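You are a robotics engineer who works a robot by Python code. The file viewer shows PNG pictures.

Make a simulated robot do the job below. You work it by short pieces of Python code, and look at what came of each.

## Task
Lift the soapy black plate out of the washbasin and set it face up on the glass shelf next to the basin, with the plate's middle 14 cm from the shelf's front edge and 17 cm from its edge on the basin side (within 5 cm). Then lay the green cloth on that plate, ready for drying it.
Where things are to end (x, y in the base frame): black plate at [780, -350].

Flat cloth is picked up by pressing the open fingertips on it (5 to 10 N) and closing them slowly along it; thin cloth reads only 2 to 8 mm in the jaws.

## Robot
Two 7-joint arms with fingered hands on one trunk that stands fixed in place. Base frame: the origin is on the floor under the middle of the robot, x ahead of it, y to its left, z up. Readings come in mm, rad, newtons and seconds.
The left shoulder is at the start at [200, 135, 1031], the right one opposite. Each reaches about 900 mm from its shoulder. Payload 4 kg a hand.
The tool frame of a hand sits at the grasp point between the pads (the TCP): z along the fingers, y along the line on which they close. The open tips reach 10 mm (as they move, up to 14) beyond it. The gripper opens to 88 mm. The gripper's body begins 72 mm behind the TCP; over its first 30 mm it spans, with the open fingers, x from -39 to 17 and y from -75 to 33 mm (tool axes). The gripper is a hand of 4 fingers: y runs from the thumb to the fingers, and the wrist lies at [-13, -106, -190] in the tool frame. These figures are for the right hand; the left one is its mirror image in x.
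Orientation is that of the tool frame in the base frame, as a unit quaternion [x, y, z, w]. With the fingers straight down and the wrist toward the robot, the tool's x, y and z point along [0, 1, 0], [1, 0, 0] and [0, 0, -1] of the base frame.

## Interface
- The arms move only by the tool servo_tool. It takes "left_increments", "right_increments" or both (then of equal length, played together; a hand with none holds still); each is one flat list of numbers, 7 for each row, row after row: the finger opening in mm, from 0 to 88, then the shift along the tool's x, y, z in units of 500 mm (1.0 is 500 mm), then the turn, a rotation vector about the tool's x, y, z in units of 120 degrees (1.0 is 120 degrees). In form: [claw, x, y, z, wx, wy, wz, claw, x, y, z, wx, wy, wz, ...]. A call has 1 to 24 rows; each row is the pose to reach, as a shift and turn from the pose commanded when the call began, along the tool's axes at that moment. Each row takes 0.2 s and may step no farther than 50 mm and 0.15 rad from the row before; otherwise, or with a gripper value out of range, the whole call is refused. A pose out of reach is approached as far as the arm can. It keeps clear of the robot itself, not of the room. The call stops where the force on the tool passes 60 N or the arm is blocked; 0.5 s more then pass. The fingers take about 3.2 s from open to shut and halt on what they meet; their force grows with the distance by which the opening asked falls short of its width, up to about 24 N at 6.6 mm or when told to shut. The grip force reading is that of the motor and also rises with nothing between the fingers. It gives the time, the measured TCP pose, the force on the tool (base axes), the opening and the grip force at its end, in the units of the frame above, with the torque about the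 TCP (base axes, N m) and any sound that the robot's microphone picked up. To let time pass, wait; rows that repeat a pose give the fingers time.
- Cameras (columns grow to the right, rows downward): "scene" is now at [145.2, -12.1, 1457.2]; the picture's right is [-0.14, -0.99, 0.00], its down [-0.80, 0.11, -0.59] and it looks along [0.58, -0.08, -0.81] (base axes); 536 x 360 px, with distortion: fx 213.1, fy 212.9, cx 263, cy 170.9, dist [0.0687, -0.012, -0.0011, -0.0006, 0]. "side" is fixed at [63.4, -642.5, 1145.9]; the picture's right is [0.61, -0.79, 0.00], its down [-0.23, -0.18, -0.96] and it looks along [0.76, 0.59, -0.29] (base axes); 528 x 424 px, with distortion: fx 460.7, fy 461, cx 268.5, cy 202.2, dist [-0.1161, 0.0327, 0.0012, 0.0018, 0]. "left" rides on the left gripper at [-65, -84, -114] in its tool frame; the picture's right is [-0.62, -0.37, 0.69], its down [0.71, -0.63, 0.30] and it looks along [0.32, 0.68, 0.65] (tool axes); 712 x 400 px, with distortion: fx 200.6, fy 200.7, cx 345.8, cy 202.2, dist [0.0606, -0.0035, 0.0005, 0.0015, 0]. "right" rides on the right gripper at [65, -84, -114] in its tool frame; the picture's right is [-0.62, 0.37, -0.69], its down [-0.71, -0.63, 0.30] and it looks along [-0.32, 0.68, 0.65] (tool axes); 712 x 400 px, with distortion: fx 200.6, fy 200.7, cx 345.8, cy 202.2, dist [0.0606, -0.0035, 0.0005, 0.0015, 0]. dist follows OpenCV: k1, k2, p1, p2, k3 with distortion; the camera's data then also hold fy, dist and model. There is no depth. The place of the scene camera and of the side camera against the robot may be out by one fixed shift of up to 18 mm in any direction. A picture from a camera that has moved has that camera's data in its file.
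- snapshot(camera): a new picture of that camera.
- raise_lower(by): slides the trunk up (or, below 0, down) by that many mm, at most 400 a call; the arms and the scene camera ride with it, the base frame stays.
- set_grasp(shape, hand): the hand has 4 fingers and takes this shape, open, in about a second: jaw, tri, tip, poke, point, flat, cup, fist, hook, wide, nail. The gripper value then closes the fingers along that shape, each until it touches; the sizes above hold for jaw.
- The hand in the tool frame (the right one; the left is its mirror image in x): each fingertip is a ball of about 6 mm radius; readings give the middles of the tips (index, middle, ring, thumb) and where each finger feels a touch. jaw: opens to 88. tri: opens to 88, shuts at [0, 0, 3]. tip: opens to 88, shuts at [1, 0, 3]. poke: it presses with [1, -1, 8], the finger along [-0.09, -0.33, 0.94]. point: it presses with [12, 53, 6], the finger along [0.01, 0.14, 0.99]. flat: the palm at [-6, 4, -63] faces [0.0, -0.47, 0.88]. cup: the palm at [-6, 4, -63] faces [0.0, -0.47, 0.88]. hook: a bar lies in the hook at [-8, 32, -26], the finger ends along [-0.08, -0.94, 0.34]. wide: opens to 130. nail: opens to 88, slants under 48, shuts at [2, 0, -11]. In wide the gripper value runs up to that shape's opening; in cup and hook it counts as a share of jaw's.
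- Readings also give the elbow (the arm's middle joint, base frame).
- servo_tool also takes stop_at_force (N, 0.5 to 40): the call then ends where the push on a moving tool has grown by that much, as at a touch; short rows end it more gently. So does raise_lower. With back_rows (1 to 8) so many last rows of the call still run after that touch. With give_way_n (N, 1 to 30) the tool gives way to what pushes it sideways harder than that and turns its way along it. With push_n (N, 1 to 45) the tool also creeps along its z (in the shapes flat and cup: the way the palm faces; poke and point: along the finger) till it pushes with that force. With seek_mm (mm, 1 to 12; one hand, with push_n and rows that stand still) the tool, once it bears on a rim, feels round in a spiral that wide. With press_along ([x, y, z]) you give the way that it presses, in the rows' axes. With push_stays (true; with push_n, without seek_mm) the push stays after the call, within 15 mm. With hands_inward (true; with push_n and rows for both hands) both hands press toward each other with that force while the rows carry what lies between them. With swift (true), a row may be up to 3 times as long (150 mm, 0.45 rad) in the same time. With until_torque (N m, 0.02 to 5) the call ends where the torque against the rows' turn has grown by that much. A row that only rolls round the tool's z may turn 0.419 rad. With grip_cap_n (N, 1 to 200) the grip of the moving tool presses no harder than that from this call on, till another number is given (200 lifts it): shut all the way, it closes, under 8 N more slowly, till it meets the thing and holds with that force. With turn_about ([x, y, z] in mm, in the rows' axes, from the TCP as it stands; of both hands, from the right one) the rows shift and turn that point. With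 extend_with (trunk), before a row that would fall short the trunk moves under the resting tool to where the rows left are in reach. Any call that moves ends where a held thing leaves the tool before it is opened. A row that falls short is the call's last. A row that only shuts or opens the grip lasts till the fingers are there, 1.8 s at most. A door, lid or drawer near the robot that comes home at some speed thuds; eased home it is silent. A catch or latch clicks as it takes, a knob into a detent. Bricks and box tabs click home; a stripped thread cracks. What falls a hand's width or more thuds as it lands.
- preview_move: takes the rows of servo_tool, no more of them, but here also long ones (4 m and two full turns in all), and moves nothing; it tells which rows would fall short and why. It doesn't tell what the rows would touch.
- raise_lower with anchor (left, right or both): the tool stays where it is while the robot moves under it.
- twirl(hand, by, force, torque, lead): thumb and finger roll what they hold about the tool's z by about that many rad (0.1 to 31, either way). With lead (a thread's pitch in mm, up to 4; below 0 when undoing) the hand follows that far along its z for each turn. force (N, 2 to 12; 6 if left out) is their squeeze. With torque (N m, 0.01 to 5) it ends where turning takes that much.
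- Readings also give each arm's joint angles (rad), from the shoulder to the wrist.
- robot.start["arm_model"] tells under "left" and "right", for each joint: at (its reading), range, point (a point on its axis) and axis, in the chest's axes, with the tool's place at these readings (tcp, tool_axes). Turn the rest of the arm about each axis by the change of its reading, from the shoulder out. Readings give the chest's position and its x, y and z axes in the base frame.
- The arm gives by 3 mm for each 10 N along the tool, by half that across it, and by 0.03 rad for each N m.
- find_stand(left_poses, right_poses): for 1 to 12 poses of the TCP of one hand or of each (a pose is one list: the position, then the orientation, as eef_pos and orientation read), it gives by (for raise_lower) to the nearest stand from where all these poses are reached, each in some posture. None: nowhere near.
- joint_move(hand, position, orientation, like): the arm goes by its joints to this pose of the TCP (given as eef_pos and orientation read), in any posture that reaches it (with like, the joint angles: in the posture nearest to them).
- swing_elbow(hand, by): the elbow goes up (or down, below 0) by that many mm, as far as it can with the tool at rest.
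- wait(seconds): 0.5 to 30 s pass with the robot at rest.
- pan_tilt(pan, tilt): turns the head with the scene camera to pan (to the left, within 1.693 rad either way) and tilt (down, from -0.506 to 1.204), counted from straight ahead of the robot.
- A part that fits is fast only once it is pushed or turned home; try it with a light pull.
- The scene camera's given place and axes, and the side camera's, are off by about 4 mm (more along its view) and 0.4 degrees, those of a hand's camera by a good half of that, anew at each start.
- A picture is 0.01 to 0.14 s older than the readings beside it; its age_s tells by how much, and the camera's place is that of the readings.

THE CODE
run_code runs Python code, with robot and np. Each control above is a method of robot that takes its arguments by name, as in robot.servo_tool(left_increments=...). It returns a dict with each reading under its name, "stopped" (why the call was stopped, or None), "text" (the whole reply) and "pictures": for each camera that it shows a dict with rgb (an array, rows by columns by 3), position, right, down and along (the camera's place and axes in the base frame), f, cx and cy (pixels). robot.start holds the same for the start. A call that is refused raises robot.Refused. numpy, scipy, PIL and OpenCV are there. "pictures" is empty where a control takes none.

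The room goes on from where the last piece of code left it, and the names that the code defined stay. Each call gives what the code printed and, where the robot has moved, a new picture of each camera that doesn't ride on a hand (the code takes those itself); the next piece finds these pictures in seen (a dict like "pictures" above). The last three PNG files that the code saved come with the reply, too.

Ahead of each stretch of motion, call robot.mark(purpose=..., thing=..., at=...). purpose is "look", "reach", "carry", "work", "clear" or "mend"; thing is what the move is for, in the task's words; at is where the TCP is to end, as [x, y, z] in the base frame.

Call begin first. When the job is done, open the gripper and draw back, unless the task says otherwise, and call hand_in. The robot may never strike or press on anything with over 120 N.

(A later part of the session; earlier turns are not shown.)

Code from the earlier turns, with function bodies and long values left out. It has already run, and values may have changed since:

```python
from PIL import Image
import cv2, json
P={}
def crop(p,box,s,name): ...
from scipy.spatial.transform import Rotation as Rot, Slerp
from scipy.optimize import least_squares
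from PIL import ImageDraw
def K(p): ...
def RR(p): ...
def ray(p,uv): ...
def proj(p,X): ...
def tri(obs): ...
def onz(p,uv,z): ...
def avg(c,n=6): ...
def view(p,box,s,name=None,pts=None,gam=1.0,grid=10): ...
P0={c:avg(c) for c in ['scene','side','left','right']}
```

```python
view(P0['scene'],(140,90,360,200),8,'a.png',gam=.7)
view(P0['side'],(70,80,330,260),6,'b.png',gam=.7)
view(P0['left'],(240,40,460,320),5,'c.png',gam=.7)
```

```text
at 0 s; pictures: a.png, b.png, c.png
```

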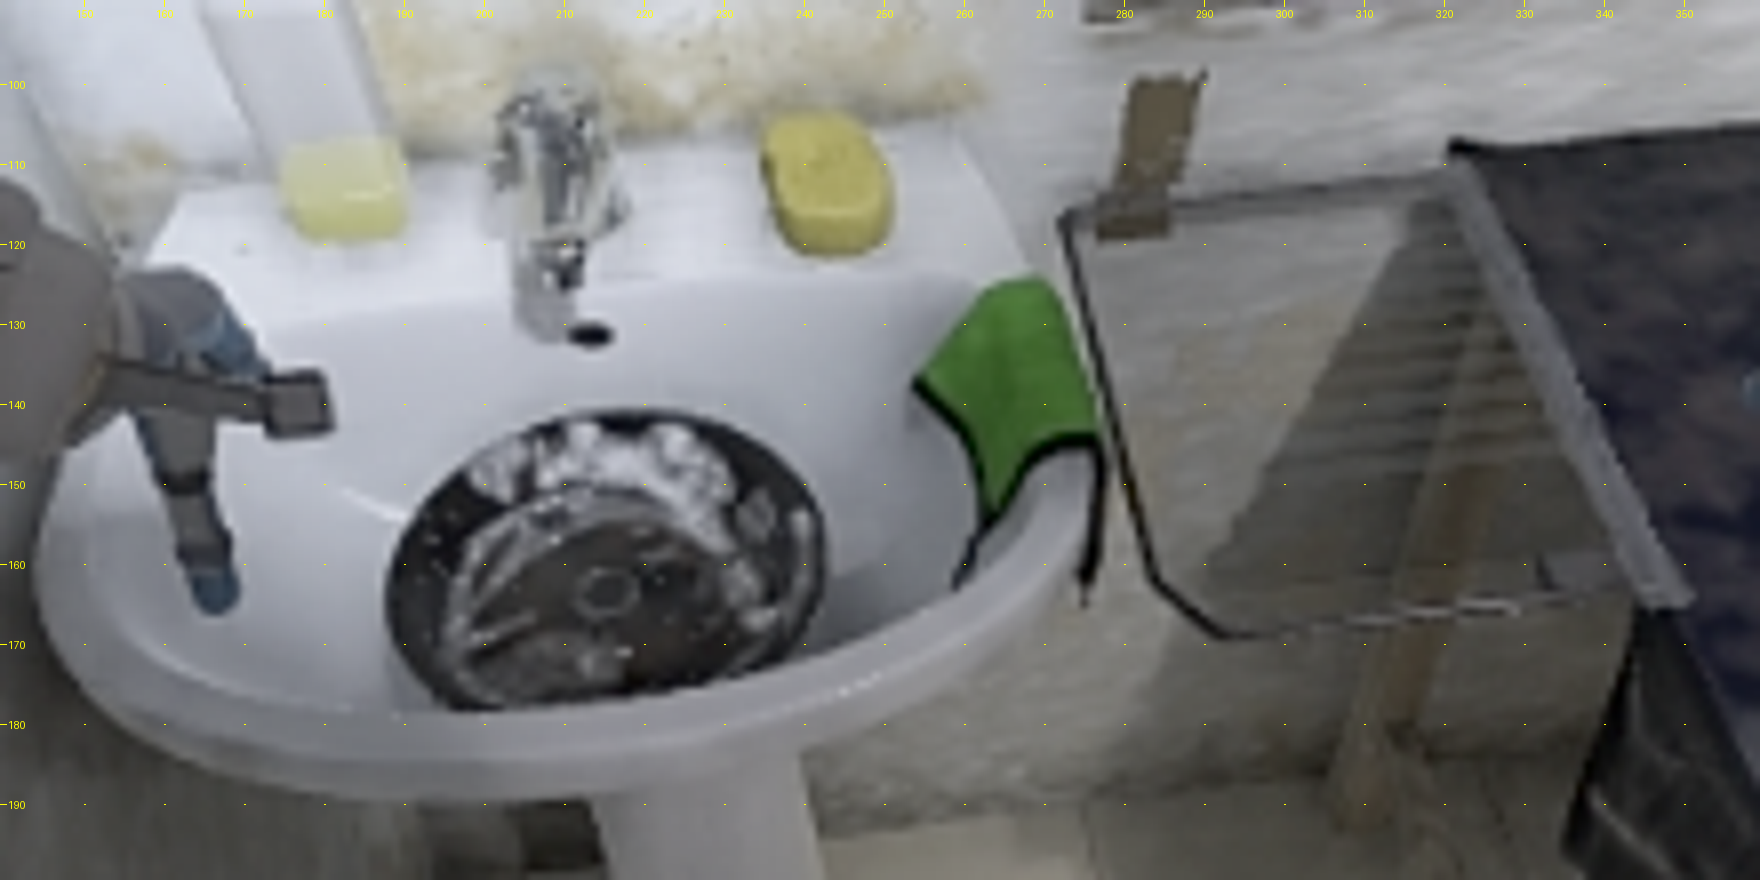

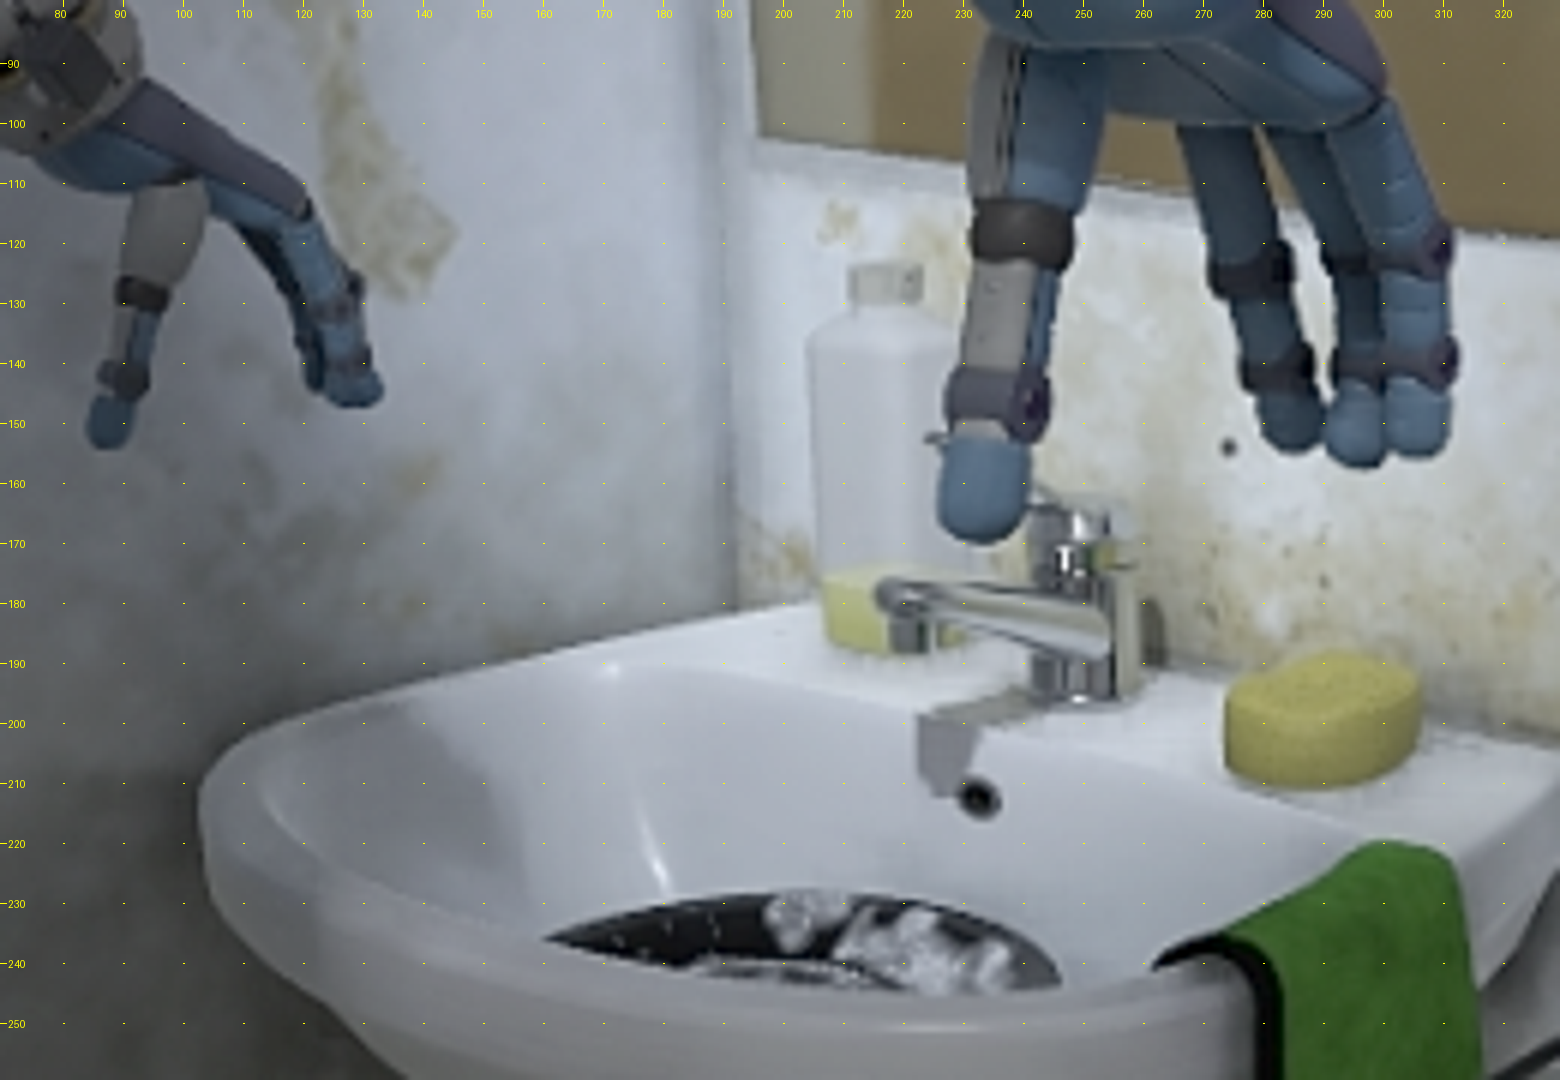

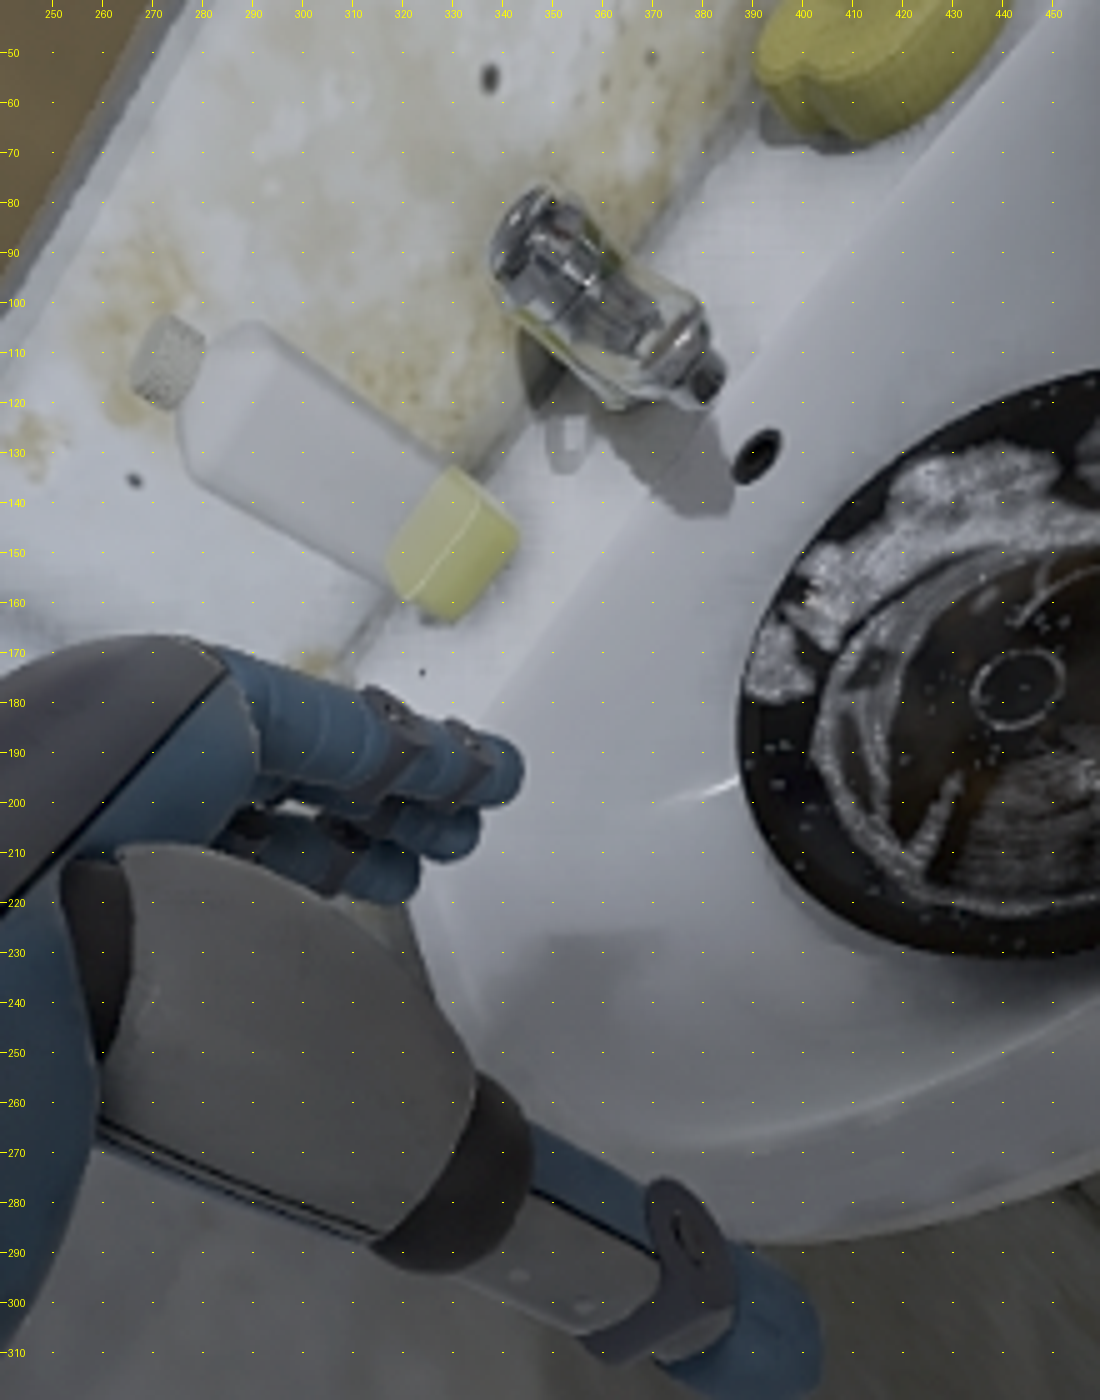

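```python
S0=robot.start
def tipw(r,h,i): return np.array(r[h+'_eef_pos'])+Rot.from_quat(r[h+'_orientation']).apply(r[h+'_fingertips'][i])
OB={'hole':dict(left=(390.8,130.8),scene=(213.3,131.3),side=(232.5,212.4)),
'dot':dict(left=(337.5,55.2),scene=(216,86.7),side=(274.2,154)),
'cl_in_far':dict(left=(479.3,62.3),right=(253,74.3),scene=(253.3,137.3)),
'cl_out_near':dict(right=(238,138.5),side=(278.3,302.5),scene=(275,164.5)),
'sh_rl':dict(right=(310,102.3),side=(352.5,239),scene=(272.3,116.3)),
'sh_c1':dict(right=(246.3,141.5),side=(279,284),scene=(283.5,161.5)),
'sh_c2':dict(right=(243,159.5),side=(277.5,296.5),scene=(292,169)),
'tapeR':dict(right=(347,108),side=(393.3,210),scene=(290.3,98.3)),
'tapeL':dict(right=(338,95.5),side=(374.7,206.7),scene=(281,99)),
'ring':dict(left=(443,177.3),scene=(215.3,163.3),right=(137,8)),
'tabc':dict(right=(362,159.5),side=(464.5,255),scene=(321.3,107.3))}
KN=[('side',tipw(S0,'right',3),(233.3,163.5)),('side',tipw(S0,'left',3),(87.5,150.8)),('scene',tipw(S0,'left',3),(166.3,163.5)),('side',tipw(S0,'right',1),(295.7,152.3)),('side',tipw(S0,'right',2),(305.8,150.8))]
for k,o in OB.items(): print(k,tri([(P0[c],uv) for c,uv in o.items()]))
for c,X,uv in KN: print(c,proj(P0[c],X),uv)
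cams=['scene','side','left','right']
def adj(p,v):
    q=dict(p);q['position']=p['position']+v[:3];R=Rot.from_rotvec(v[3:6])
    for k in ['right','down','along']: q[k]=R.apply(p[k])
    return q
names=list(OB)
x0=np.r_[np.zeros(24),np.concatenate([tri([(P0[c],uv) for c,uv in OB[k].items()])[0] for k in names])]
def res(x):
    C={c:adj(P0[c],x[6*i:6*i+6]) for i,c in enumerate(cams)};r=[]
    for j,k in enumerate(names):
        for c,uv in OB[k].items(): r+=list((proj(C[c],x[24+3*j:27+3*j])[0]-uv)/.5)
    for c,X,uv in KN: r+=list((proj(C[c],X)[0]-uv)/1.2)
    for i in range(4):
        r+=list(x[6*i:6*i+3]/(9 if i<2 else 1.5))+list(x[6*i+3:6*i+6]/(.005 if i<2 else .003))
    return r
s=least_squares(res,x0,x_scale='jac');x=s.x;print(s.cost)
OFF={c:x[6*i:6*i+6] for i,c in enumerate(cams)}
np.set_printoptions(suppress=True,precision=3)
print(OFF)
C0={c:adj(P0[c],OFF[c]) for c in cams}
for k,o in OB.items(): print(k,tri([(C0[c],uv) for c,uv in o.items()]))
```

```text
hole (array([876.9, 101.8, 789.2]), [array([-0.5,  2.1]), array([ 1.1, -0.8]), array([-0.7,  0. ])])
dot (array([997.8,  62.6, 925.3]), [array([0.2, 2.9]), array([ 1.1, -0.7]), array([-0.8, -0.5])])
cl_in_far (array([829. , -69.6, 773.6]), [array([0.1, 2.2]), array([-0.2, -1. ]), array([ 0.7, -0.4])])
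cl_out_near (array([ 728.3, -152.6,  685.6]), [array([ 0.3, -0.7]), array([-0.6,  0.8]), array([ 0.3, -0.1])])
sh_rl (array([ 983.9, -180.8,  750.2]), [array([-0. , -0.2]), array([-0.4,  0.7]), array([ 0.2, -0.3])])
sh_c1 (array([ 691.8, -180.5,  749.3]), [array([ 0., -1.]), array([-0.8,  1.2]), array([ 0.5, -0.3])])
sh_c2 (array([ 649.7, -207.6,  749.7]), [array([-0.3, -0.6]), array([-1.1,  1.4]), array([ 0.4, -0.7])])
tapeR (array([1001.6, -267.9,  834.4]), [array([-0.4,  0.1]), array([-0.7,  0.7]), array([ 0.3, -0.7])])
tapeL (array([1002.4, -223.1,  833.6]), [array([-0.4, -0.1]), array([-0.4,  0.6]), array([ 0.3, -0.5])])
ring (array([741.9, 107.1, 728.1]), [array([-0.7,  1.8]), array([ 0.9, -0.6]), array([-0.9, -0.5])])
tabc (array([ 995.3, -433.9,  769.4]), [array([-0.4, -0.1]), array([-1. ,  1.2]), array([ 0.5, -0.8])])
side [[235.40080334 161.37502818]] (233.3, 163.5)
side [[ 85.87062043 149.58606463]] (87.5, 150.8)
scene [[168.64142502 162.63145   ]] (166.3, 163.5)
side [[297.17572668 150.94216251]] (295.7, 152.3)
side [[307.82308453 149.75369663]] (305.8, 150.8)
6.2848705049351405
{'scene': array([ 0.243, -5.956,  2.532, -0.002, -0.001, -0.   ]), 'side': array([-0.222, -5.442,  1.313,  0.004,  0.   ,  0.004]), 'left': array([ 0.1  ,  0.133, -0.711,  0.001,  0.001, -0.   ]), 'right': array([ 0.529, -0.877,  0.516, -0.002, -0.001, -0.001])}
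hole (array([873. ,  99. , 793.4]), [array([0.1, 0.2]), array([ 0.1, -0.2]), array([-0.1,  0.1])])
dot (array([995. ,  60.2, 927.9]), [array([0. , 0.3]), array([ 0.1, -0. ]), array([-0. , -0.1])])
cl_in_far (array([832. , -72.9, 772.2]), [array([ 0.4, -0.1]), array([0.3, 0. ]), array([-0.2,  0. ])])
cl_out_near (array([ 723.6, -157.2,  693.1]), [array([ 0.3, -0.2]), array([ 0.3, -0.3]), array([-0. ,  0.4])])
sh_rl (array([ 976.2, -184.9,  757.7]), [array([ 0.2, -0.1]), array([ 0.2, -0.2]), array([-0.1,  0.3])])
sh_c1 (array([ 687.7, -184.8,  756.1]), [array([ 0.2, -0.5]), array([0. , 0.1]), array([0.1, 0.2])])
sh_c2 (array([ 646.3, -211.6,  756.1]), [array([-0.1,  0.1]), array([-0.3,  0.3]), array([ 0. , -0.2])])
tapeR (array([ 994.7, -271.1,  840.4]), [array([-0. ,  0.3]), array([-0.2, -0.1]), array([-0.1, -0.1])])
tapeL (array([ 995.1, -226.7,  839.9]), [array([-0.,  0.]), array([ 0.1, -0.2]), array([-0. ,  0.1])])
ring (array([743.1, 104.2, 728.2]), [array([-0.1, -0.1]), array([ 0. , -0.2]), array([-0.5,  0.2])])
tabc (array([ 989.7, -435.9,  775.3]), [array([-0.1,  0.2]), array([-0.4,  0.2]), array([ 0. , -0.3])])
at 0 s; pictures: none, as the robot has not moved
```

```python
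from scipy.ndimage import map_coordinates
def circ(v,n=90,ang=None):
    c=v[:3];R=Rot.from_rotvec([v[3],v[4],0]);a=np.linspace(0,2*np.pi,n,endpoint=False) if ang is None else np.array(ang)
    return c+R.apply(np.c_[np.cos(a),np.sin(a),0*a]*v[5])
RP={'left':[(387,185),(390,201),(400,217),(420,229),(442,231.4),(460,229.5),(480,221),(500,206.3),(520,182),(527,158),(522,137),(510,123),(490,113.7),(474,112),(450,115.5),(430,124),(410,139),(400,150),(391,167)],
'scene':[(187.6,164),(190,172),(194,177),(190,155.5),(200,145.5),(210,141.5),(219,140.6),(230,143),(238,149),(242.6,159),(240,167.5),(237,171)],
'right':[(196,0.5),(205,16),(213,32),(217,46),(214.5,58),(205,64.3),(190,66.3),(175,65.7)],
'side':[(162,235.2),(170,232.6),(180,230),(190,228.6),(204,228),(220,229),(230,231.5),(240,236),(245.5,242)]}
def rres(v,C,RP):
    n=Rot.from_rotvec([v[3],v[4],0]).apply([0,0,1.]);r=[]
    for c,L in RP.items():
        uv=proj(C[c],circ(v,1440))
        for q in L:
            i=np.argmin(np.linalg.norm(uv-q,axis=1));t=uv[(i+1)%1440]-uv[i-1];t/=np.linalg.norm(t);e=q-uv[i];r.append(t[0]*e[1]-t[1]*e[0])
    return r
s=least_squares(rres,[745,104,750,0,0,115],args=(C0,RP),x_scale=[1,1,1,.01,.01,1],diff_step=None);PL=s.x;print(PL,np.round(s.fun,1))
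print(circ(PL,12))
# tap tip, basin features
print('spout tip',tri([(C0['side'],(217.5,178.3)),(C0['left'],(375,106)),(C0['scene'],(208.5,119))]))
print('spout bottom',tri([(C0['side'],(221.5,187)),(C0['left'],(381,116)),(C0['scene'],(210,124))]))
print('basin rear right',tri([(C0['side'],(332,206)),(C0['right'],(309.5,65)),(C0['scene'],(258.5,105))]))
print('cloth top near',tri([(C0['side'],(274,236.5)),(C0['right'],(256,98)),(C0['scene'],(273,144.5))]))
print('cloth top far',tri([(C0['side'],(303,219.7)),(C0['right'],(286,80)),(C0['scene'],(266.5,124.3))]))
print('cloth in near',tri([(C0['left'],(576,56)),(C0['scene'],(262.5,156))]))
print('shelf front right',tri([(C0['side'],(401,345.5)),(C0['right'],(317,238)),(C0['scene'],(351,164.5))]))
```

```text
[747.232  98.81  745.451   0.005  -0.002 115.937] [-0.3 -0.7 -0.1  0.6  0.3  0.9 -0.1 -1.2 -0.4  0.4  0.1  0.1  0.3  0.1
  0.1 -0.2 -0.5 -0.3 -0.6  0.2  0.1  0.4  0.  -0.2 -0.3 -0.4 -0.8 -1.2
 -0.4 -0.5 -0.9  2.7  0.4 -0.4  0.1  0.6 -0.  -0.2  1.  -0.  -0.1  0.1
  0.1  0.1  0.2 -0.1 -0.4 -0.5]
[[863.169  98.809 745.697]
 [847.636 156.777 745.969]
 [805.2   199.213 746.103]
 [747.231 214.746 746.061]
 [689.262 199.214 745.857]
 [646.827 156.778 745.544]
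 [631.294  98.811 745.206]
 [646.827  40.842 744.934]
 [689.264  -1.593 744.8  ]
 [747.232 -17.126 744.841]
 [805.201  -1.594 745.046]
 [847.637  40.841 745.359]]
spout tip (array([825.1,  96.1, 895.5]), [array([ 1.1, -1.8]), array([-1.4,  1.9]), array([0.8, 1.2])])
spout bottom (array([834.3,  97.1, 867.7]), [array([-0.2,  0. ]), array([-0.8,  0.4]), array([0.4, 0.1])])
basin rear right (array([ 989.3, -118.3,  823. ]), [array([-0.1, -0.2]), array([0. , 0.5]), array([-0.1, -0. ])])
cloth top near (array([ 725.2, -143. ,  829.2]), [array([-0.6,  0.4]), array([0.3, 0.2]), array([ 0. , -0.2])])
cloth top far (array([ 841.8, -133.8,  831.5]), [array([ 0.1, -0.3]), array([0.1, 0.3]), array([-0.1,  0.1])])
cloth in near (array([714.3, -98.3, 773.1]), [array([-0.9, -1.6]), array([-0.1,  0.5])])
shelf front right (array([ 627.6, -451. ,  764.1]), [array([ 1.3, -1.1]), array([-0.8,  0.4]), array([-0.2,  0.1])])
at 0 s; pictures: none, as the robot has not moved
```

```python
def ortho(p,z,xr=(520,1020),yr=(-260,400),s=1.6,gam=.7):
    xs=np.arange(xr[1],xr[0],-1/s);ys=np.arange(yr[1],yr[0],-1/s)
    X,Y=np.meshgrid(xs,ys,indexing='ij');W=np.c_[X.ravel(),Y.ravel(),np.full(X.size,z)]
    Xc=(W-p['position'])@RR(p).T
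    a=Xc[:,0]/Xc[:,2];b=Xc[:,1]/Xc[:,2];r2=a*a+b*b;k1,k2,p1,p2,k3=p['dist'];g=1+k1*r2+k2*r2*r2
    u=p['f']*(a*g+2*p1*a*b+p2*(r2+2*a*a))+p['cx'];v=p['fy']*(b*g+p1*(r2+2*b*b)+2*p2*a*b)+p['cy']
    u[(Xc[:,2]<1)|(r2>6)]=-10
    im=cv2.remap((255*(p['rgb']/255.)**gam).astype(np.uint8),u.reshape(X.shape).astype(np.float32),v.reshape(X.shape).astype(np.float32),cv2.INTER_CUBIC)
    im=Image.fromarray(im);d=ImageDraw.Draw(im)
    for x in range((xr[0]//50+1)*50,xr[1],50):
        d.text((2,(xr[1]-x)*s-5),str(x),fill='yellow')
        for y in range((yr[0]//50+1)*50,yr[1],50):
            a,b=(yr[1]-y)*s,(xr[1]-x)*s;d.ellipse([a-1,b-1,a+1,b+1],fill='yellow');d.text((a-8,2),str(y),fill='yellow')
    return im
ortho(C0['scene'],823).save('a.png');ortho(C0['left'],823).save('b.png');ortho(C0['left'],745,(580,920),(-100,300),3,gam=.55).save('c.png')
```

```text
at 0 s; pictures: a.png, b.png, c.png
```

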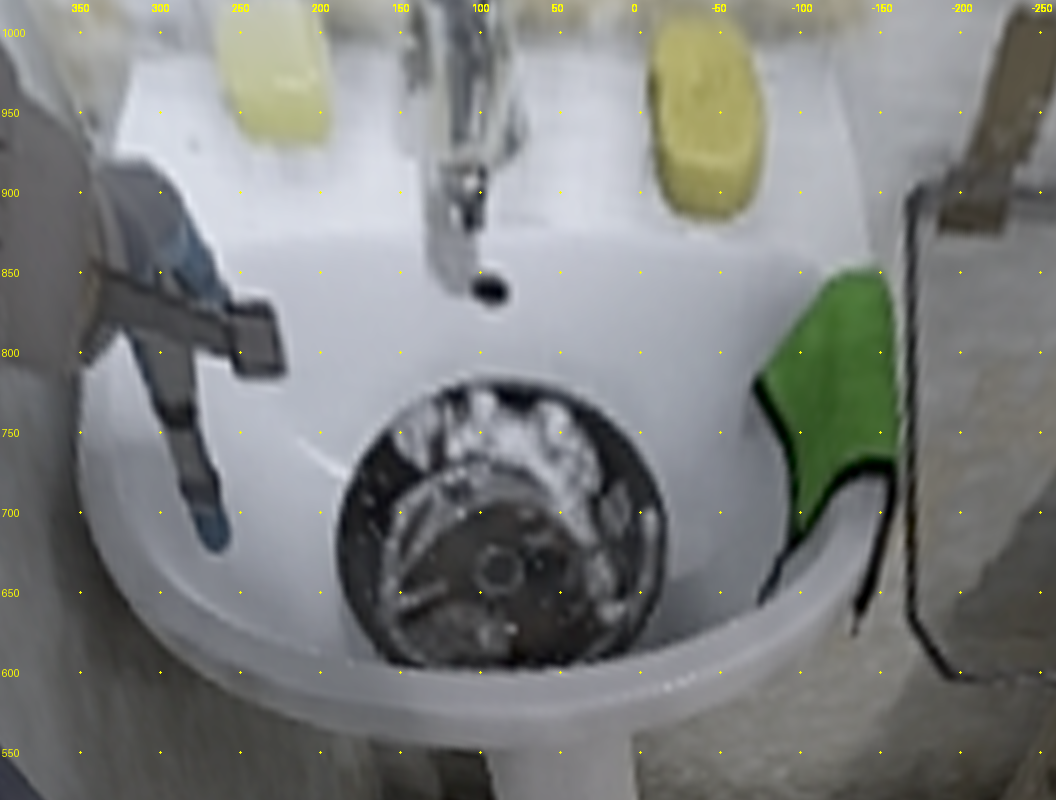

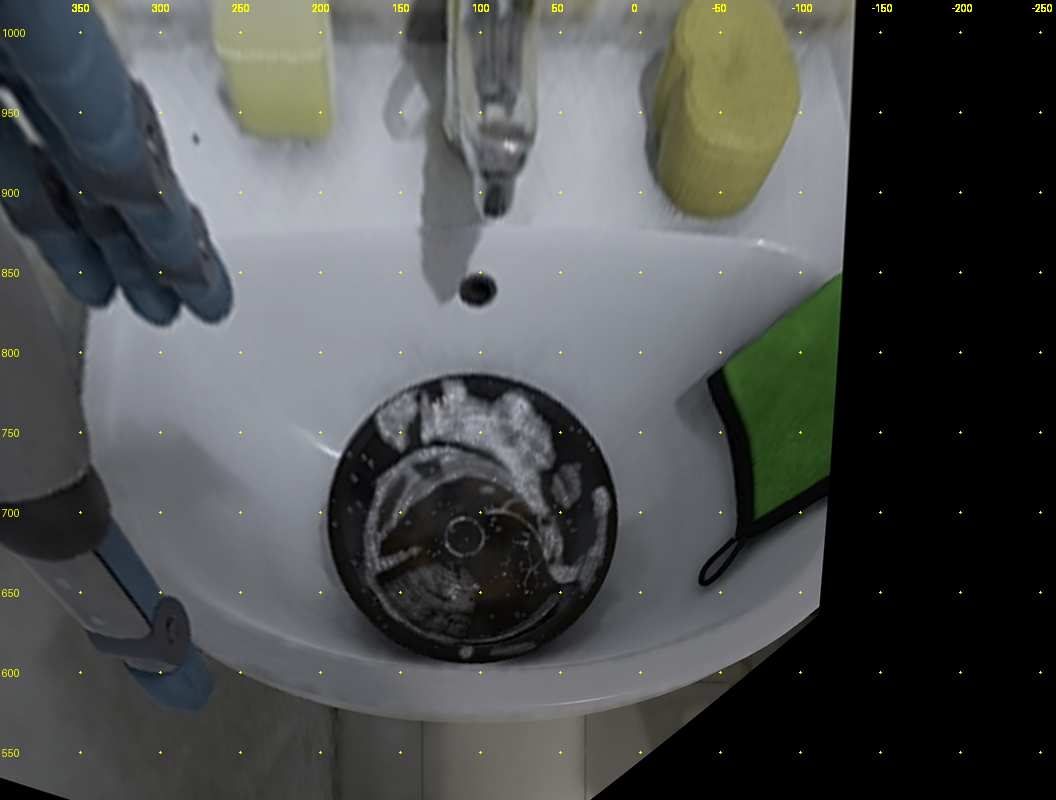

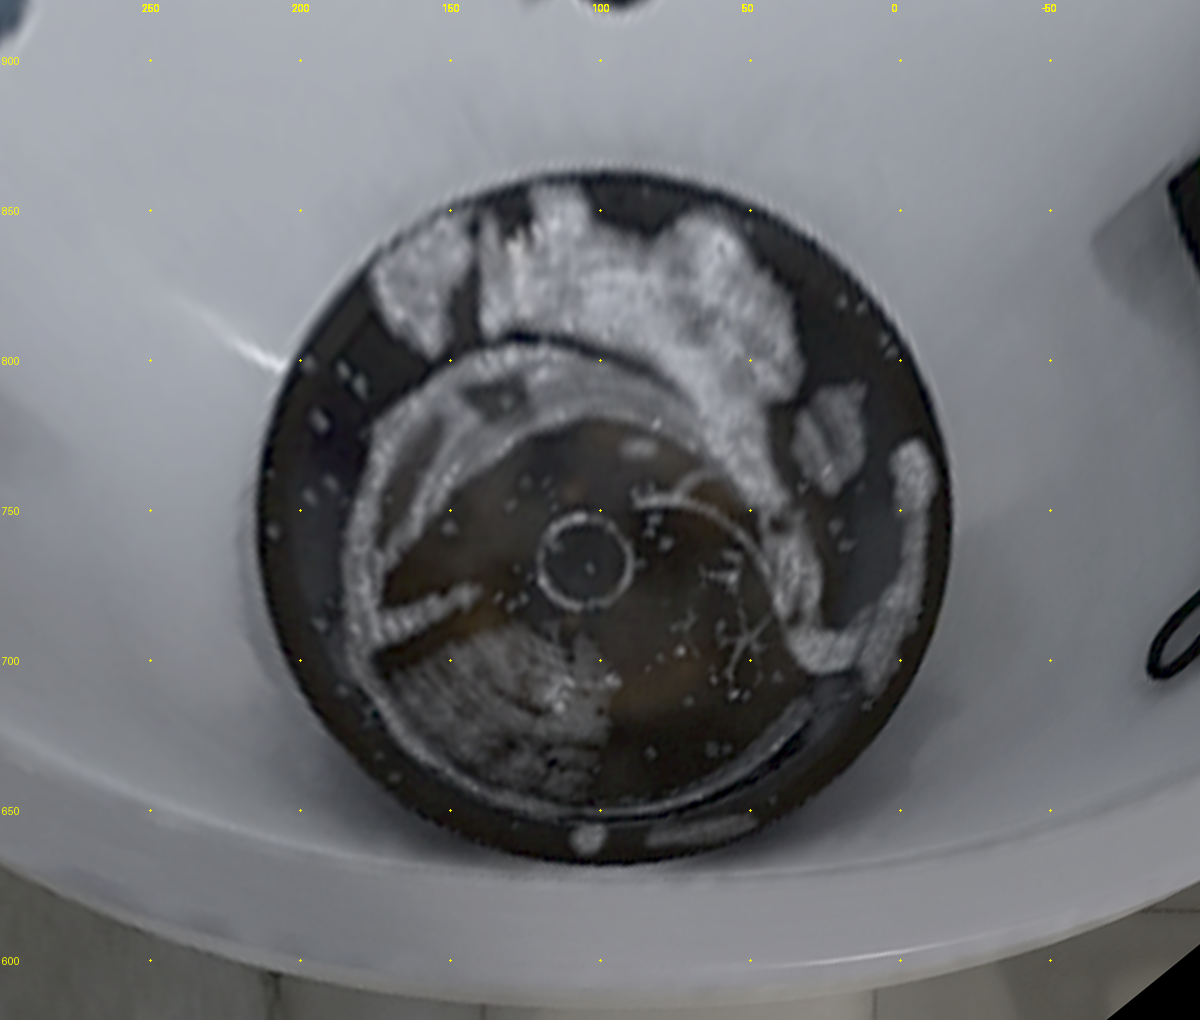

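```python
def samp(p,X):
    uv=proj(p,X);g=p['rgb'].astype(float).mean(2)
    ok=(uv[:,0]>1)&(uv[:,1]>1)
    return map_coordinates(g,[uv[:,1],uv[:,0]],order=1),ok
for r0 in range(10,115,8):
    out=[]
    for pair in [('left','right'),('left','scene')]:
        best=[]
        for z in np.arange(712,756,1.):
            a,r=np.meshgrid(np.radians(np.arange(-110,60,1.)),np.arange(r0-4,r0+4.1,1))
            X=np.c_[PL[0]+(r*np.cos(a)).ravel(),PL[1]+(r*np.sin(a)).ravel(),np.full(a.size,z)]
            A,o1=samp(C0[pair[0]],X);B,o2=samp(C0[pair[1]],X);o=o1&o2
            best.append((round(np.corrcoef(A[o],B[o])[0,1],2),z))
        out.append(max(best))
    print(r0,out)
view(P0['side'],(0,0,330,180),5,'a.png',gam=.7)
view(P0['right'],(300,250,520,400),7,'b.png',gam=.55)
def planeview(p,o,e1,e2,r1,r2,s=4,gam=.7):
    a,b=np.meshgrid(np.arange(r1[0],r1[1],1/s),np.arange(r2[0],r2[1],1/s))
    W=o+a.ravel()[:,None]*e1+b.ravel()[:,None]*e2
    Xc=(W-p['position'])@RR(p).T
    aa=Xc[:,0]/Xc[:,2];bb=Xc[:,1]/Xc[:,2];q=aa*aa+bb*bb;k1,k2,p1,p2,k3=p['dist'];g=1+k1*q+k2*q*q
    u=p['f']*(aa*g+2*p1*aa*bb+p2*(q+2*aa*aa))+p['cx'];v=p['fy']*(bb*g+p1*(q+2*bb*bb)+2*p2*aa*bb)+p['cy']
    im=Image.fromarray(cv2.remap((255*(p['rgb']/255.)**gam).astype(np.uint8),u.reshape(a.shape).astype(np.float32),v.reshape(a.shape).astype(np.float32),cv2.INTER_CUBIC));d=ImageDraw.Draw(im)
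    for x in range((r1[0]//20+1)*20,r1[1],20):
        d.text(((x-r1[0])*s-8,2),str(x),fill='yellow')
        for y in range((r2[0]//20+1)*20,r2[1],20):
            A,B=(x-r1[0])*s,(y-r2[0])*s;d.ellipse([A-1,B-1,A+1,B+1],fill='yellow');d.text((2,B-5),str(y),fill='yellow')
    return im
Rl=Rot.from_quat(S0['left_orientation']).as_matrix()
planeview(C0['side'],np.array(S0['left_eef_pos'])-5*Rl[:,0],Rl[:,1],Rl[:,2],(-220,100),(-280,30),3).save('c.png')
```

```text
10 [(np.float64(0.88), np.float64(727.0)), (np.float64(0.56), np.float64(736.0))]
18 [(np.float64(0.89), np.float64(727.0)), (np.float64(0.73), np.float64(717.0))]
26 [(np.float64(0.94), np.float64(726.0)), (np.float64(0.73), np.float64(722.0))]
34 [(np.float64(0.96), np.float64(726.0)), (np.float64(0.87), np.float64(716.0))]
42 [(np.float64(0.95), np.float64(726.0)), (np.float64(0.85), np.float64(721.0))]
50 [(np.float64(0.97), np.float64(727.0)), (np.float64(0.89), np.float64(744.0))]
58 [(np.float64(0.99), np.float64(727.0)), (np.float64(0.91), np.float64(729.0))]
66 [(np.float64(0.99), np.float64(727.0)), (np.float64(0.87), np.float64(730.0))]
74 [(np.float64(0.99), np.float64(728.0)), (np.float64(0.91), np.float64(731.0))]
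82 [(np.float64(0.99), np.float64(728.0)), (np.float64(0.94), np.float64(743.0))]
90 [(np.float64(0.95), np.float64(735.0)), (np.float64(0.98), np.float64(735.0))]
98 [(np.float64(0.93), np.float64(741.0)), (np.float64(0.95), np.float64(749.0))]
106 [(np.float64(0.96), np.float64(744.0)), (np.float64(0.95), np.float64(745.0))]
114 [(np.float64(0.93), np.float64(745.0)), (np.float64(0.9), np.float64(755.0))]
at 0 s; pictures: a.png, b.png, c.png
```

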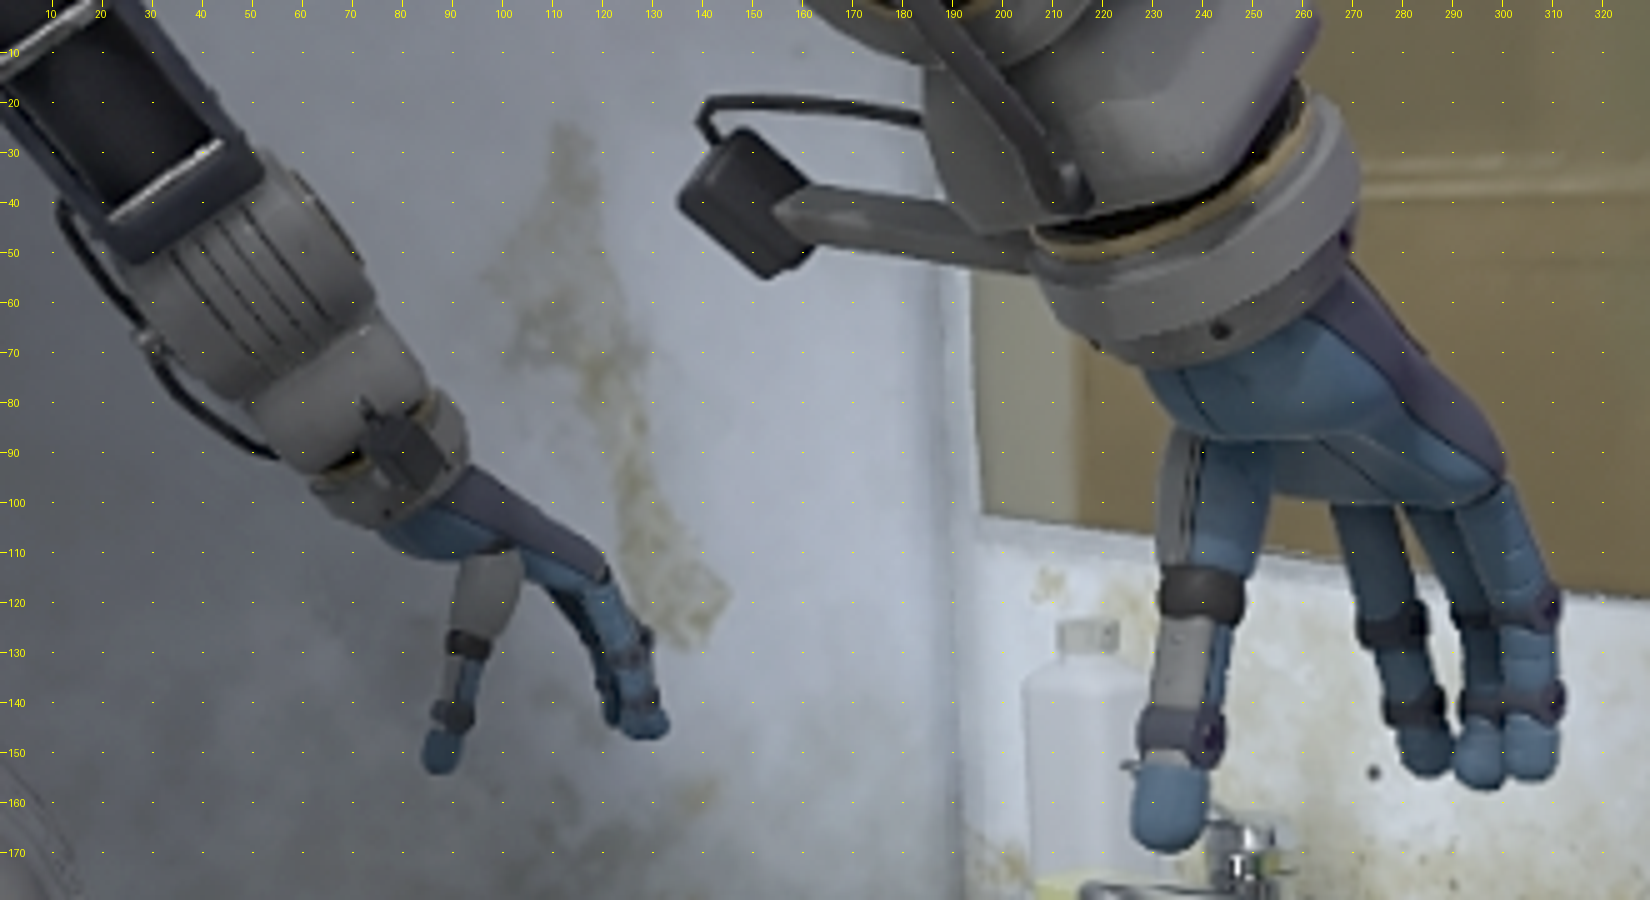

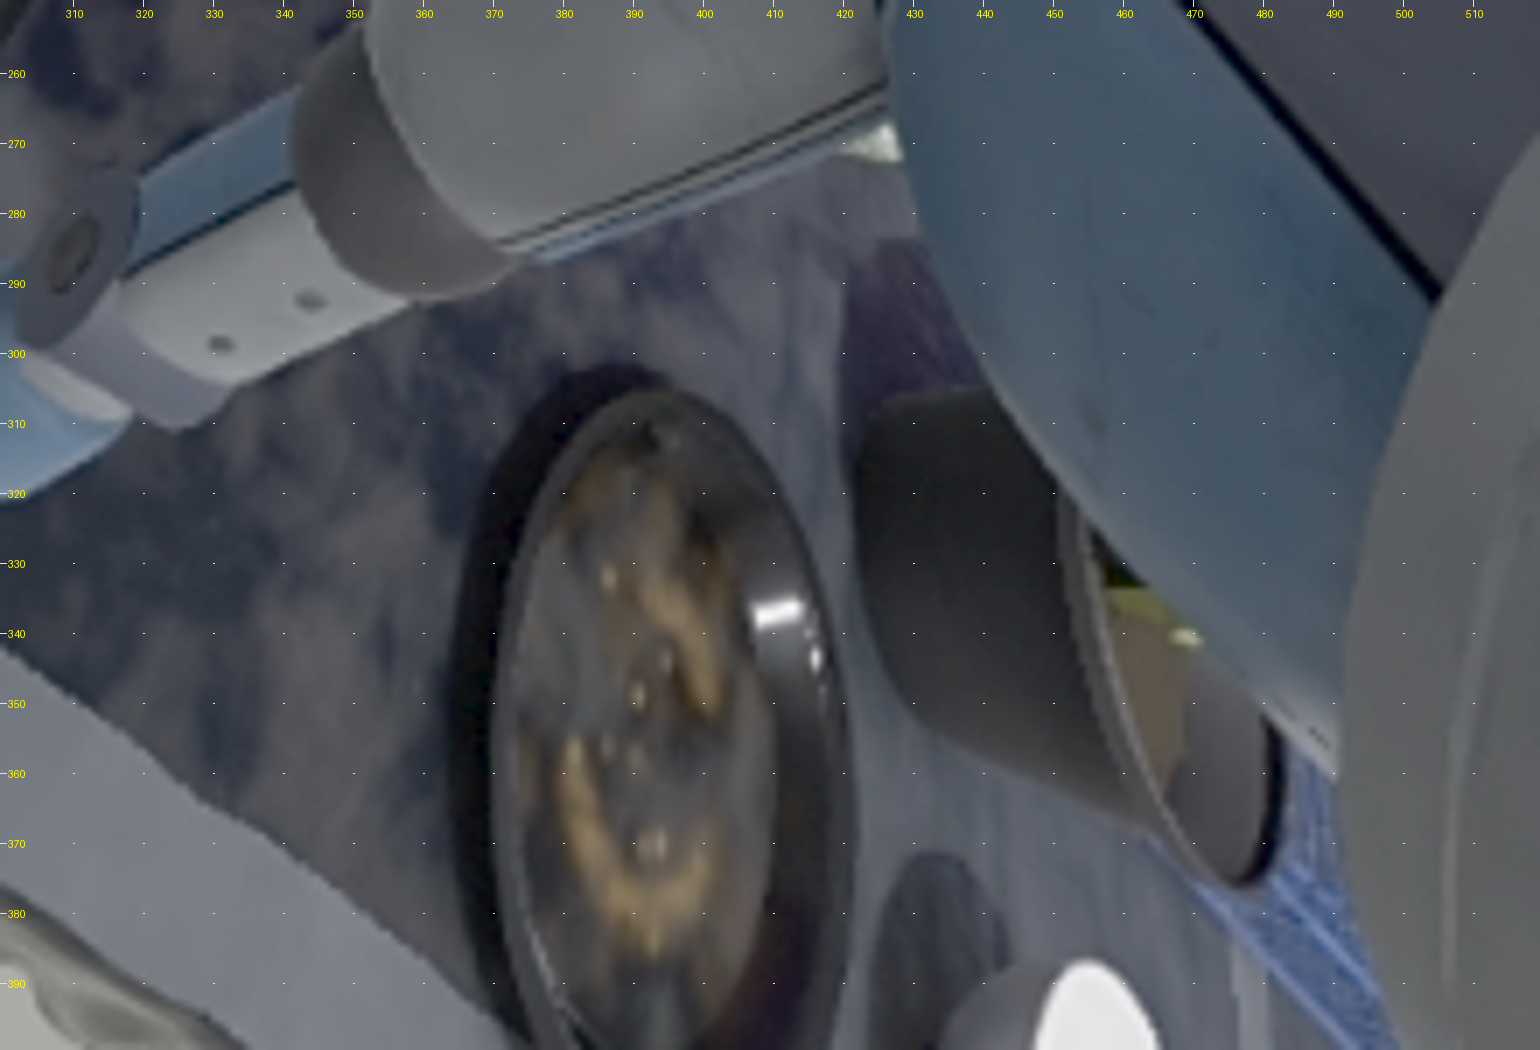

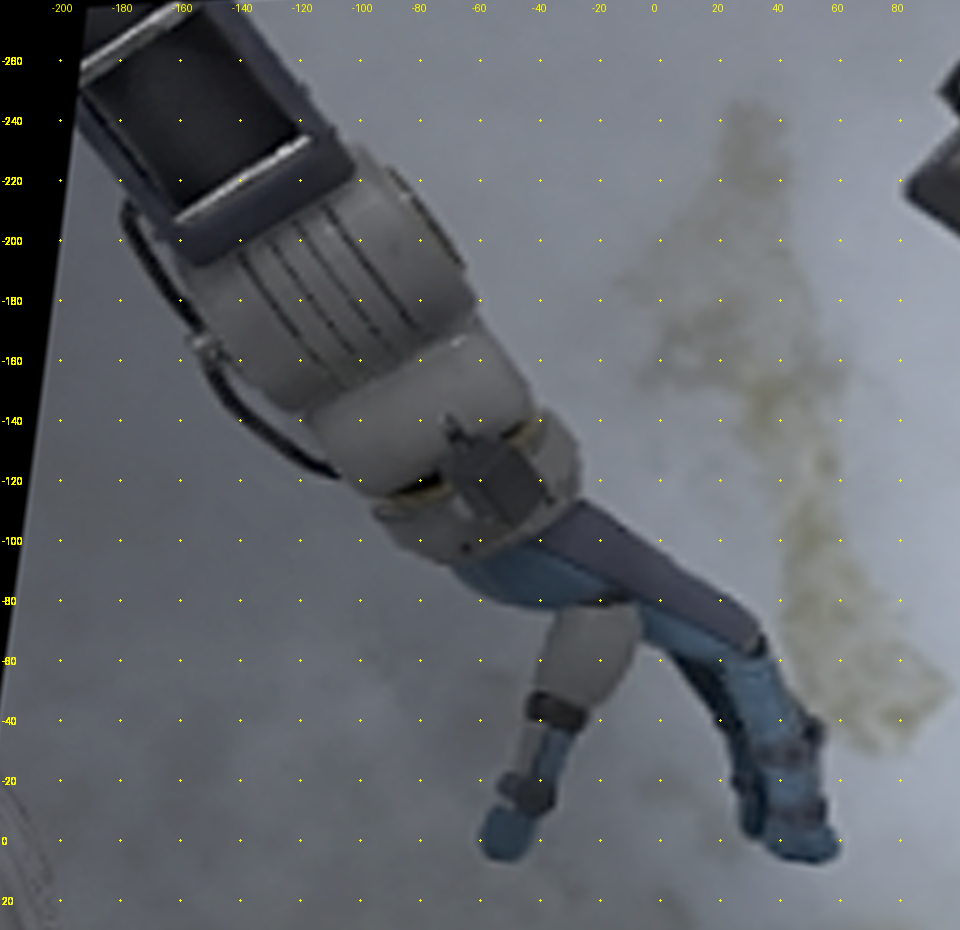

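```python
def onx(p,uv,x):
    d=ray(p,uv);return p['position']+d*(x-p['position'][0])/d[0]
print('room corner',onx(C0['side'],(191,165),995),onx(C0['side'],(186,90),995))
print('tape',[onz(C0['side'],q,758).round() for q in [(388,339),(410,340),(460,263),(469,264)]])
Z=np.array([0,0,1.])
def gripR(h,az,th,psi,s=25):
    az,th,psi,s=np.radians([az,th,psi,s]);o=np.array([np.cos(az),np.sin(az),0])
    z=-o*np.sin(th)-Z*np.cos(th);y=o*np.cos(th)-Z*np.sin(th);x=np.cross(y,z)
    n=Z*np.cos(s)-o*np.sin(s)
    return Rot.from_rotvec(n*psi*(1 if h=='left' else -1))*Rot.from_matrix(np.c_[x,y,z]),o,x
def gpose(h,c,yaw,th=42,psi=20,r=100,dz=-7,off=5):
    R,o,x=gripR(h,yaw+(90 if h=='left' else -90),th,psi)
    return np.array(c,float)+o*r+Z*dz+x*off*(1 if h=='right' else -1),R
AM=robot.start['arm_model']
def fk(h,q,ch=np.array(S0['chest position'])):
    m=AM[h];R=np.eye(3);t=np.zeros(3);pts=[]
    for i in range(7):
        p=np.array(m['point'][i]);pts.append(R@p+t+ch)
        Ri=Rot.from_rotvec(np.array(m['axis'][i])*(q[i]-m['at'][i])).as_matrix()
        t=R@(p-Ri@p)+t;R=R@Ri
    return R@np.array(m['tcp'])+t+ch,Rot.from_matrix(R@np.array(m['tool_axes']).T),pts
def ik(h,p,R,q0,w=2):
    lo,hi=np.array(AM[h]['range']).T
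    def f(q):
        a,b,_=fk(h,q);return np.r_[a-p,300*(b*R.inv()).as_rotvec(),w*(q-q0)]
    s=least_squares(f,np.clip(q0,lo+1e-3,hi-1e-3),bounds=(lo,hi));return s.x,np.linalg.norm(s.fun[:6])
def interp(a,b,t): return a[0]+(b[0]-a[0])*t,Rot.from_rotvec((b[1]*a[1].inv()).as_rotvec()*t)*a[1]
def pose(r,h): return np.array(r[h+'_eef_pos'],float),Rot.from_quat(r[h+'_orientation'])
def pl(p): return list(map(float,p[0]))+list(map(float,p[1].as_quat()))
PC=np.array([747,99,745.5]);PS={}
for h in ['left','right']:
    W=[pose(S0,h),gpose(h,PC+[0,0,110],0),gpose(h,PC,0),gpose(h,[700,60,890],0),gpose(h,[760,-350,890],-10),gpose(h,[780,-350,780],-10)]
    PS[h]=[pl(w) for w in W[1:]]
    q=np.array(S0[h+'_joint angles'])
    for a,b in zip(W,W[1:]):
        for t in np.linspace(.1,1,10): q,e=ik(h,*interp(a,b,t),q)
        _,_,pts=fk(h,q);print(h,b[0].round(),q.round(2),round(e,1),'elbow',pts[3].round(),'wrist',pts[5].round())
print(robot.find_stand(left_poses=PS['left'],right_poses=PS['right'])['text'])
```

```text
room corner [995.    377.091 858.736] [ 995.     384.123 1081.993]
tape [array([ 637., -425.,  758.]), array([ 654., -453.,  758.]), array([ 986., -431.,  758.]), array([ 992., -448.,  758.])]
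left [752. 199. 848.] [-0.31  0.89 -0.76  1.7   0.99  0.81  0.95] 0.0 elbow [ 490.   69. 1239.] wrist [ 694.  236. 1055.]
left [752. 199. 738.] [-0.21  1.07 -0.6   1.67  1.17  0.64  0.79] 0.0 elbow [ 529.   86. 1177.] wrist [694. 236. 945.]
left [705. 160. 883.] [-0.46  0.72 -0.82  1.91  0.95  0.76  0.98] 0.0 elbow [ 443.   43. 1285.] wrist [ 647.  197. 1090.]
left [ 782. -252.  883.] [-0.9   1.14 -0.82  0.99  0.83  1.1   1.89] 0.0 elbow [ 431. -116. 1157.] wrist [ 732. -206. 1090.]
left [ 802. -252.  773.] [-0.83  1.36 -0.77  0.85  0.89  1.    1.9 ] 0.0 elbow [ 462. -112. 1082.] wrist [ 752. -206.  980.]
right [752.  -1. 848.] [-0.41  0.75 -0.3   1.7   0.43  0.56  1.74] 0.0 elbow [ 455.  -38. 1270.] wrist [ 695.  -38. 1055.]
right [752.  -1. 738.] [-0.33  0.97 -0.18  1.67  0.5   0.36  1.66] 0.0 elbow [ 504.  -41. 1204.] wrist [695. -38. 945.]
right [705. -40. 883.] [-0.36  0.58 -0.3   1.91  0.4   0.53  1.67] 0.0 elbow [ 416.  -66. 1313.] wrist [ 648.  -77. 1090.]
right [ 748. -449.  883.] [ 0.45  0.9  -0.3   1.25  0.46  0.92  1.17] 0.0 elbow [ 470. -278. 1226.] wrist [ 685. -476. 1090.]
right [ 768. -449.  773.] [ 0.46  1.13 -0.25  1.16  0.5   0.79  1.16] 0.0 elbow [ 501. -297. 1153.] wrist [ 705. -476.  980.]
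by: None
at 0 s; pictures: scene, side
```

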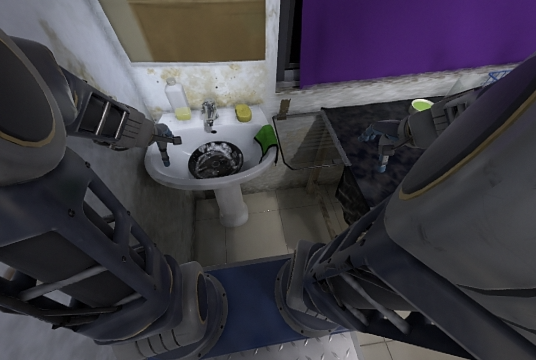

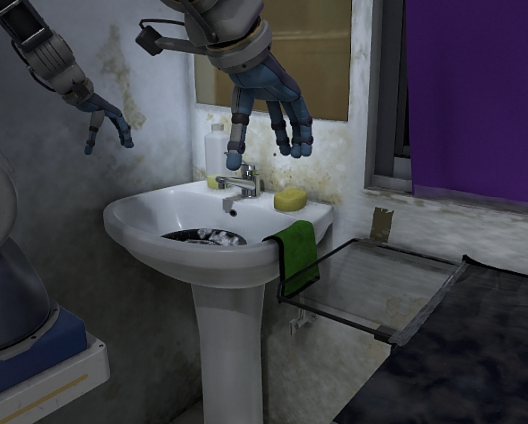

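```python
import time
t0=time.time()
for h in PS:
    for p in PS[h]:
        print(h,np.round(p[:3]),robot.find_stand(**{h+'_poses':[p]})['text'])
def rows(base,poses,claws):
    out=[]
    for (p,R),c in zip(poses,claws):
        out+=[float(c)]+list(map(float,base[1].inv().apply(p-base[0])/500))+list(map(float,(base[1].inv()*R).as_rotvec()/np.radians(120)))
    return out
def up(l): return np.array(l[:3]),Rot.from_quat(l[3:])
for h in PS:
    print(h,robot.preview_move(**{h+'_increments':rows(pose(S0,h),[up(l) for l in PS[h]],[88]*5)})['text'])
print(robot.preview_move(**{h+'_increments':rows(pose(S0,h),[up(l) for l in PS[h]],[88]*5) for h in PS})['text'])
print(time.time()-t0)
```

```text
left [752. 199. 848.] by: 0.0
left [752. 199. 738.] by: 0.0
left [705. 160. 883.] by: 0.0
left [ 782. -252.  883.] by: 0.0
left [ 802. -252.  773.] by: None
right [752.  -1. 848.] by: 0.0
right [752.  -1. 738.] by: 0.0
right [705. -40. 883.] by: 0.0
right [ 748. -449.  883.] by: 0.0
right [ 768. -449.  773.] by: 0.0
left every row is in reach
left fingertips at the last pose, as now bent (base frame): [[807.0, -218.0, 741.0], [793.0, -219.0, 737.0], [779.0, -219.0, 737.0], [802.0, -290.0, 808.0]]
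right every row is in reach
right fingertips at the last pose, as now bent (base frame): [[758.0, -484.0, 741.0], [746.0, -477.0, 737.0], [733.0, -473.0, 737.0], [779.0, -414.0, 808.0]]
every row is in reach
left fingertips at the last pose, as now bent (base frame): [[807.0, -218.0, 741.0], [793.0, -219.0, 737.0], [779.0, -219.0, 737.0], [802.0, -290.0, 808.0]]
right fingertips at the last pose, as now bent (base frame): [[758.0, -484.0, 741.0], [746.0, -477.0, 737.0], [733.0, -473.0, 737.0], [779.0, -414.0, 808.0]]
1.802415370941162
at 0 s; pictures: scene, side
```

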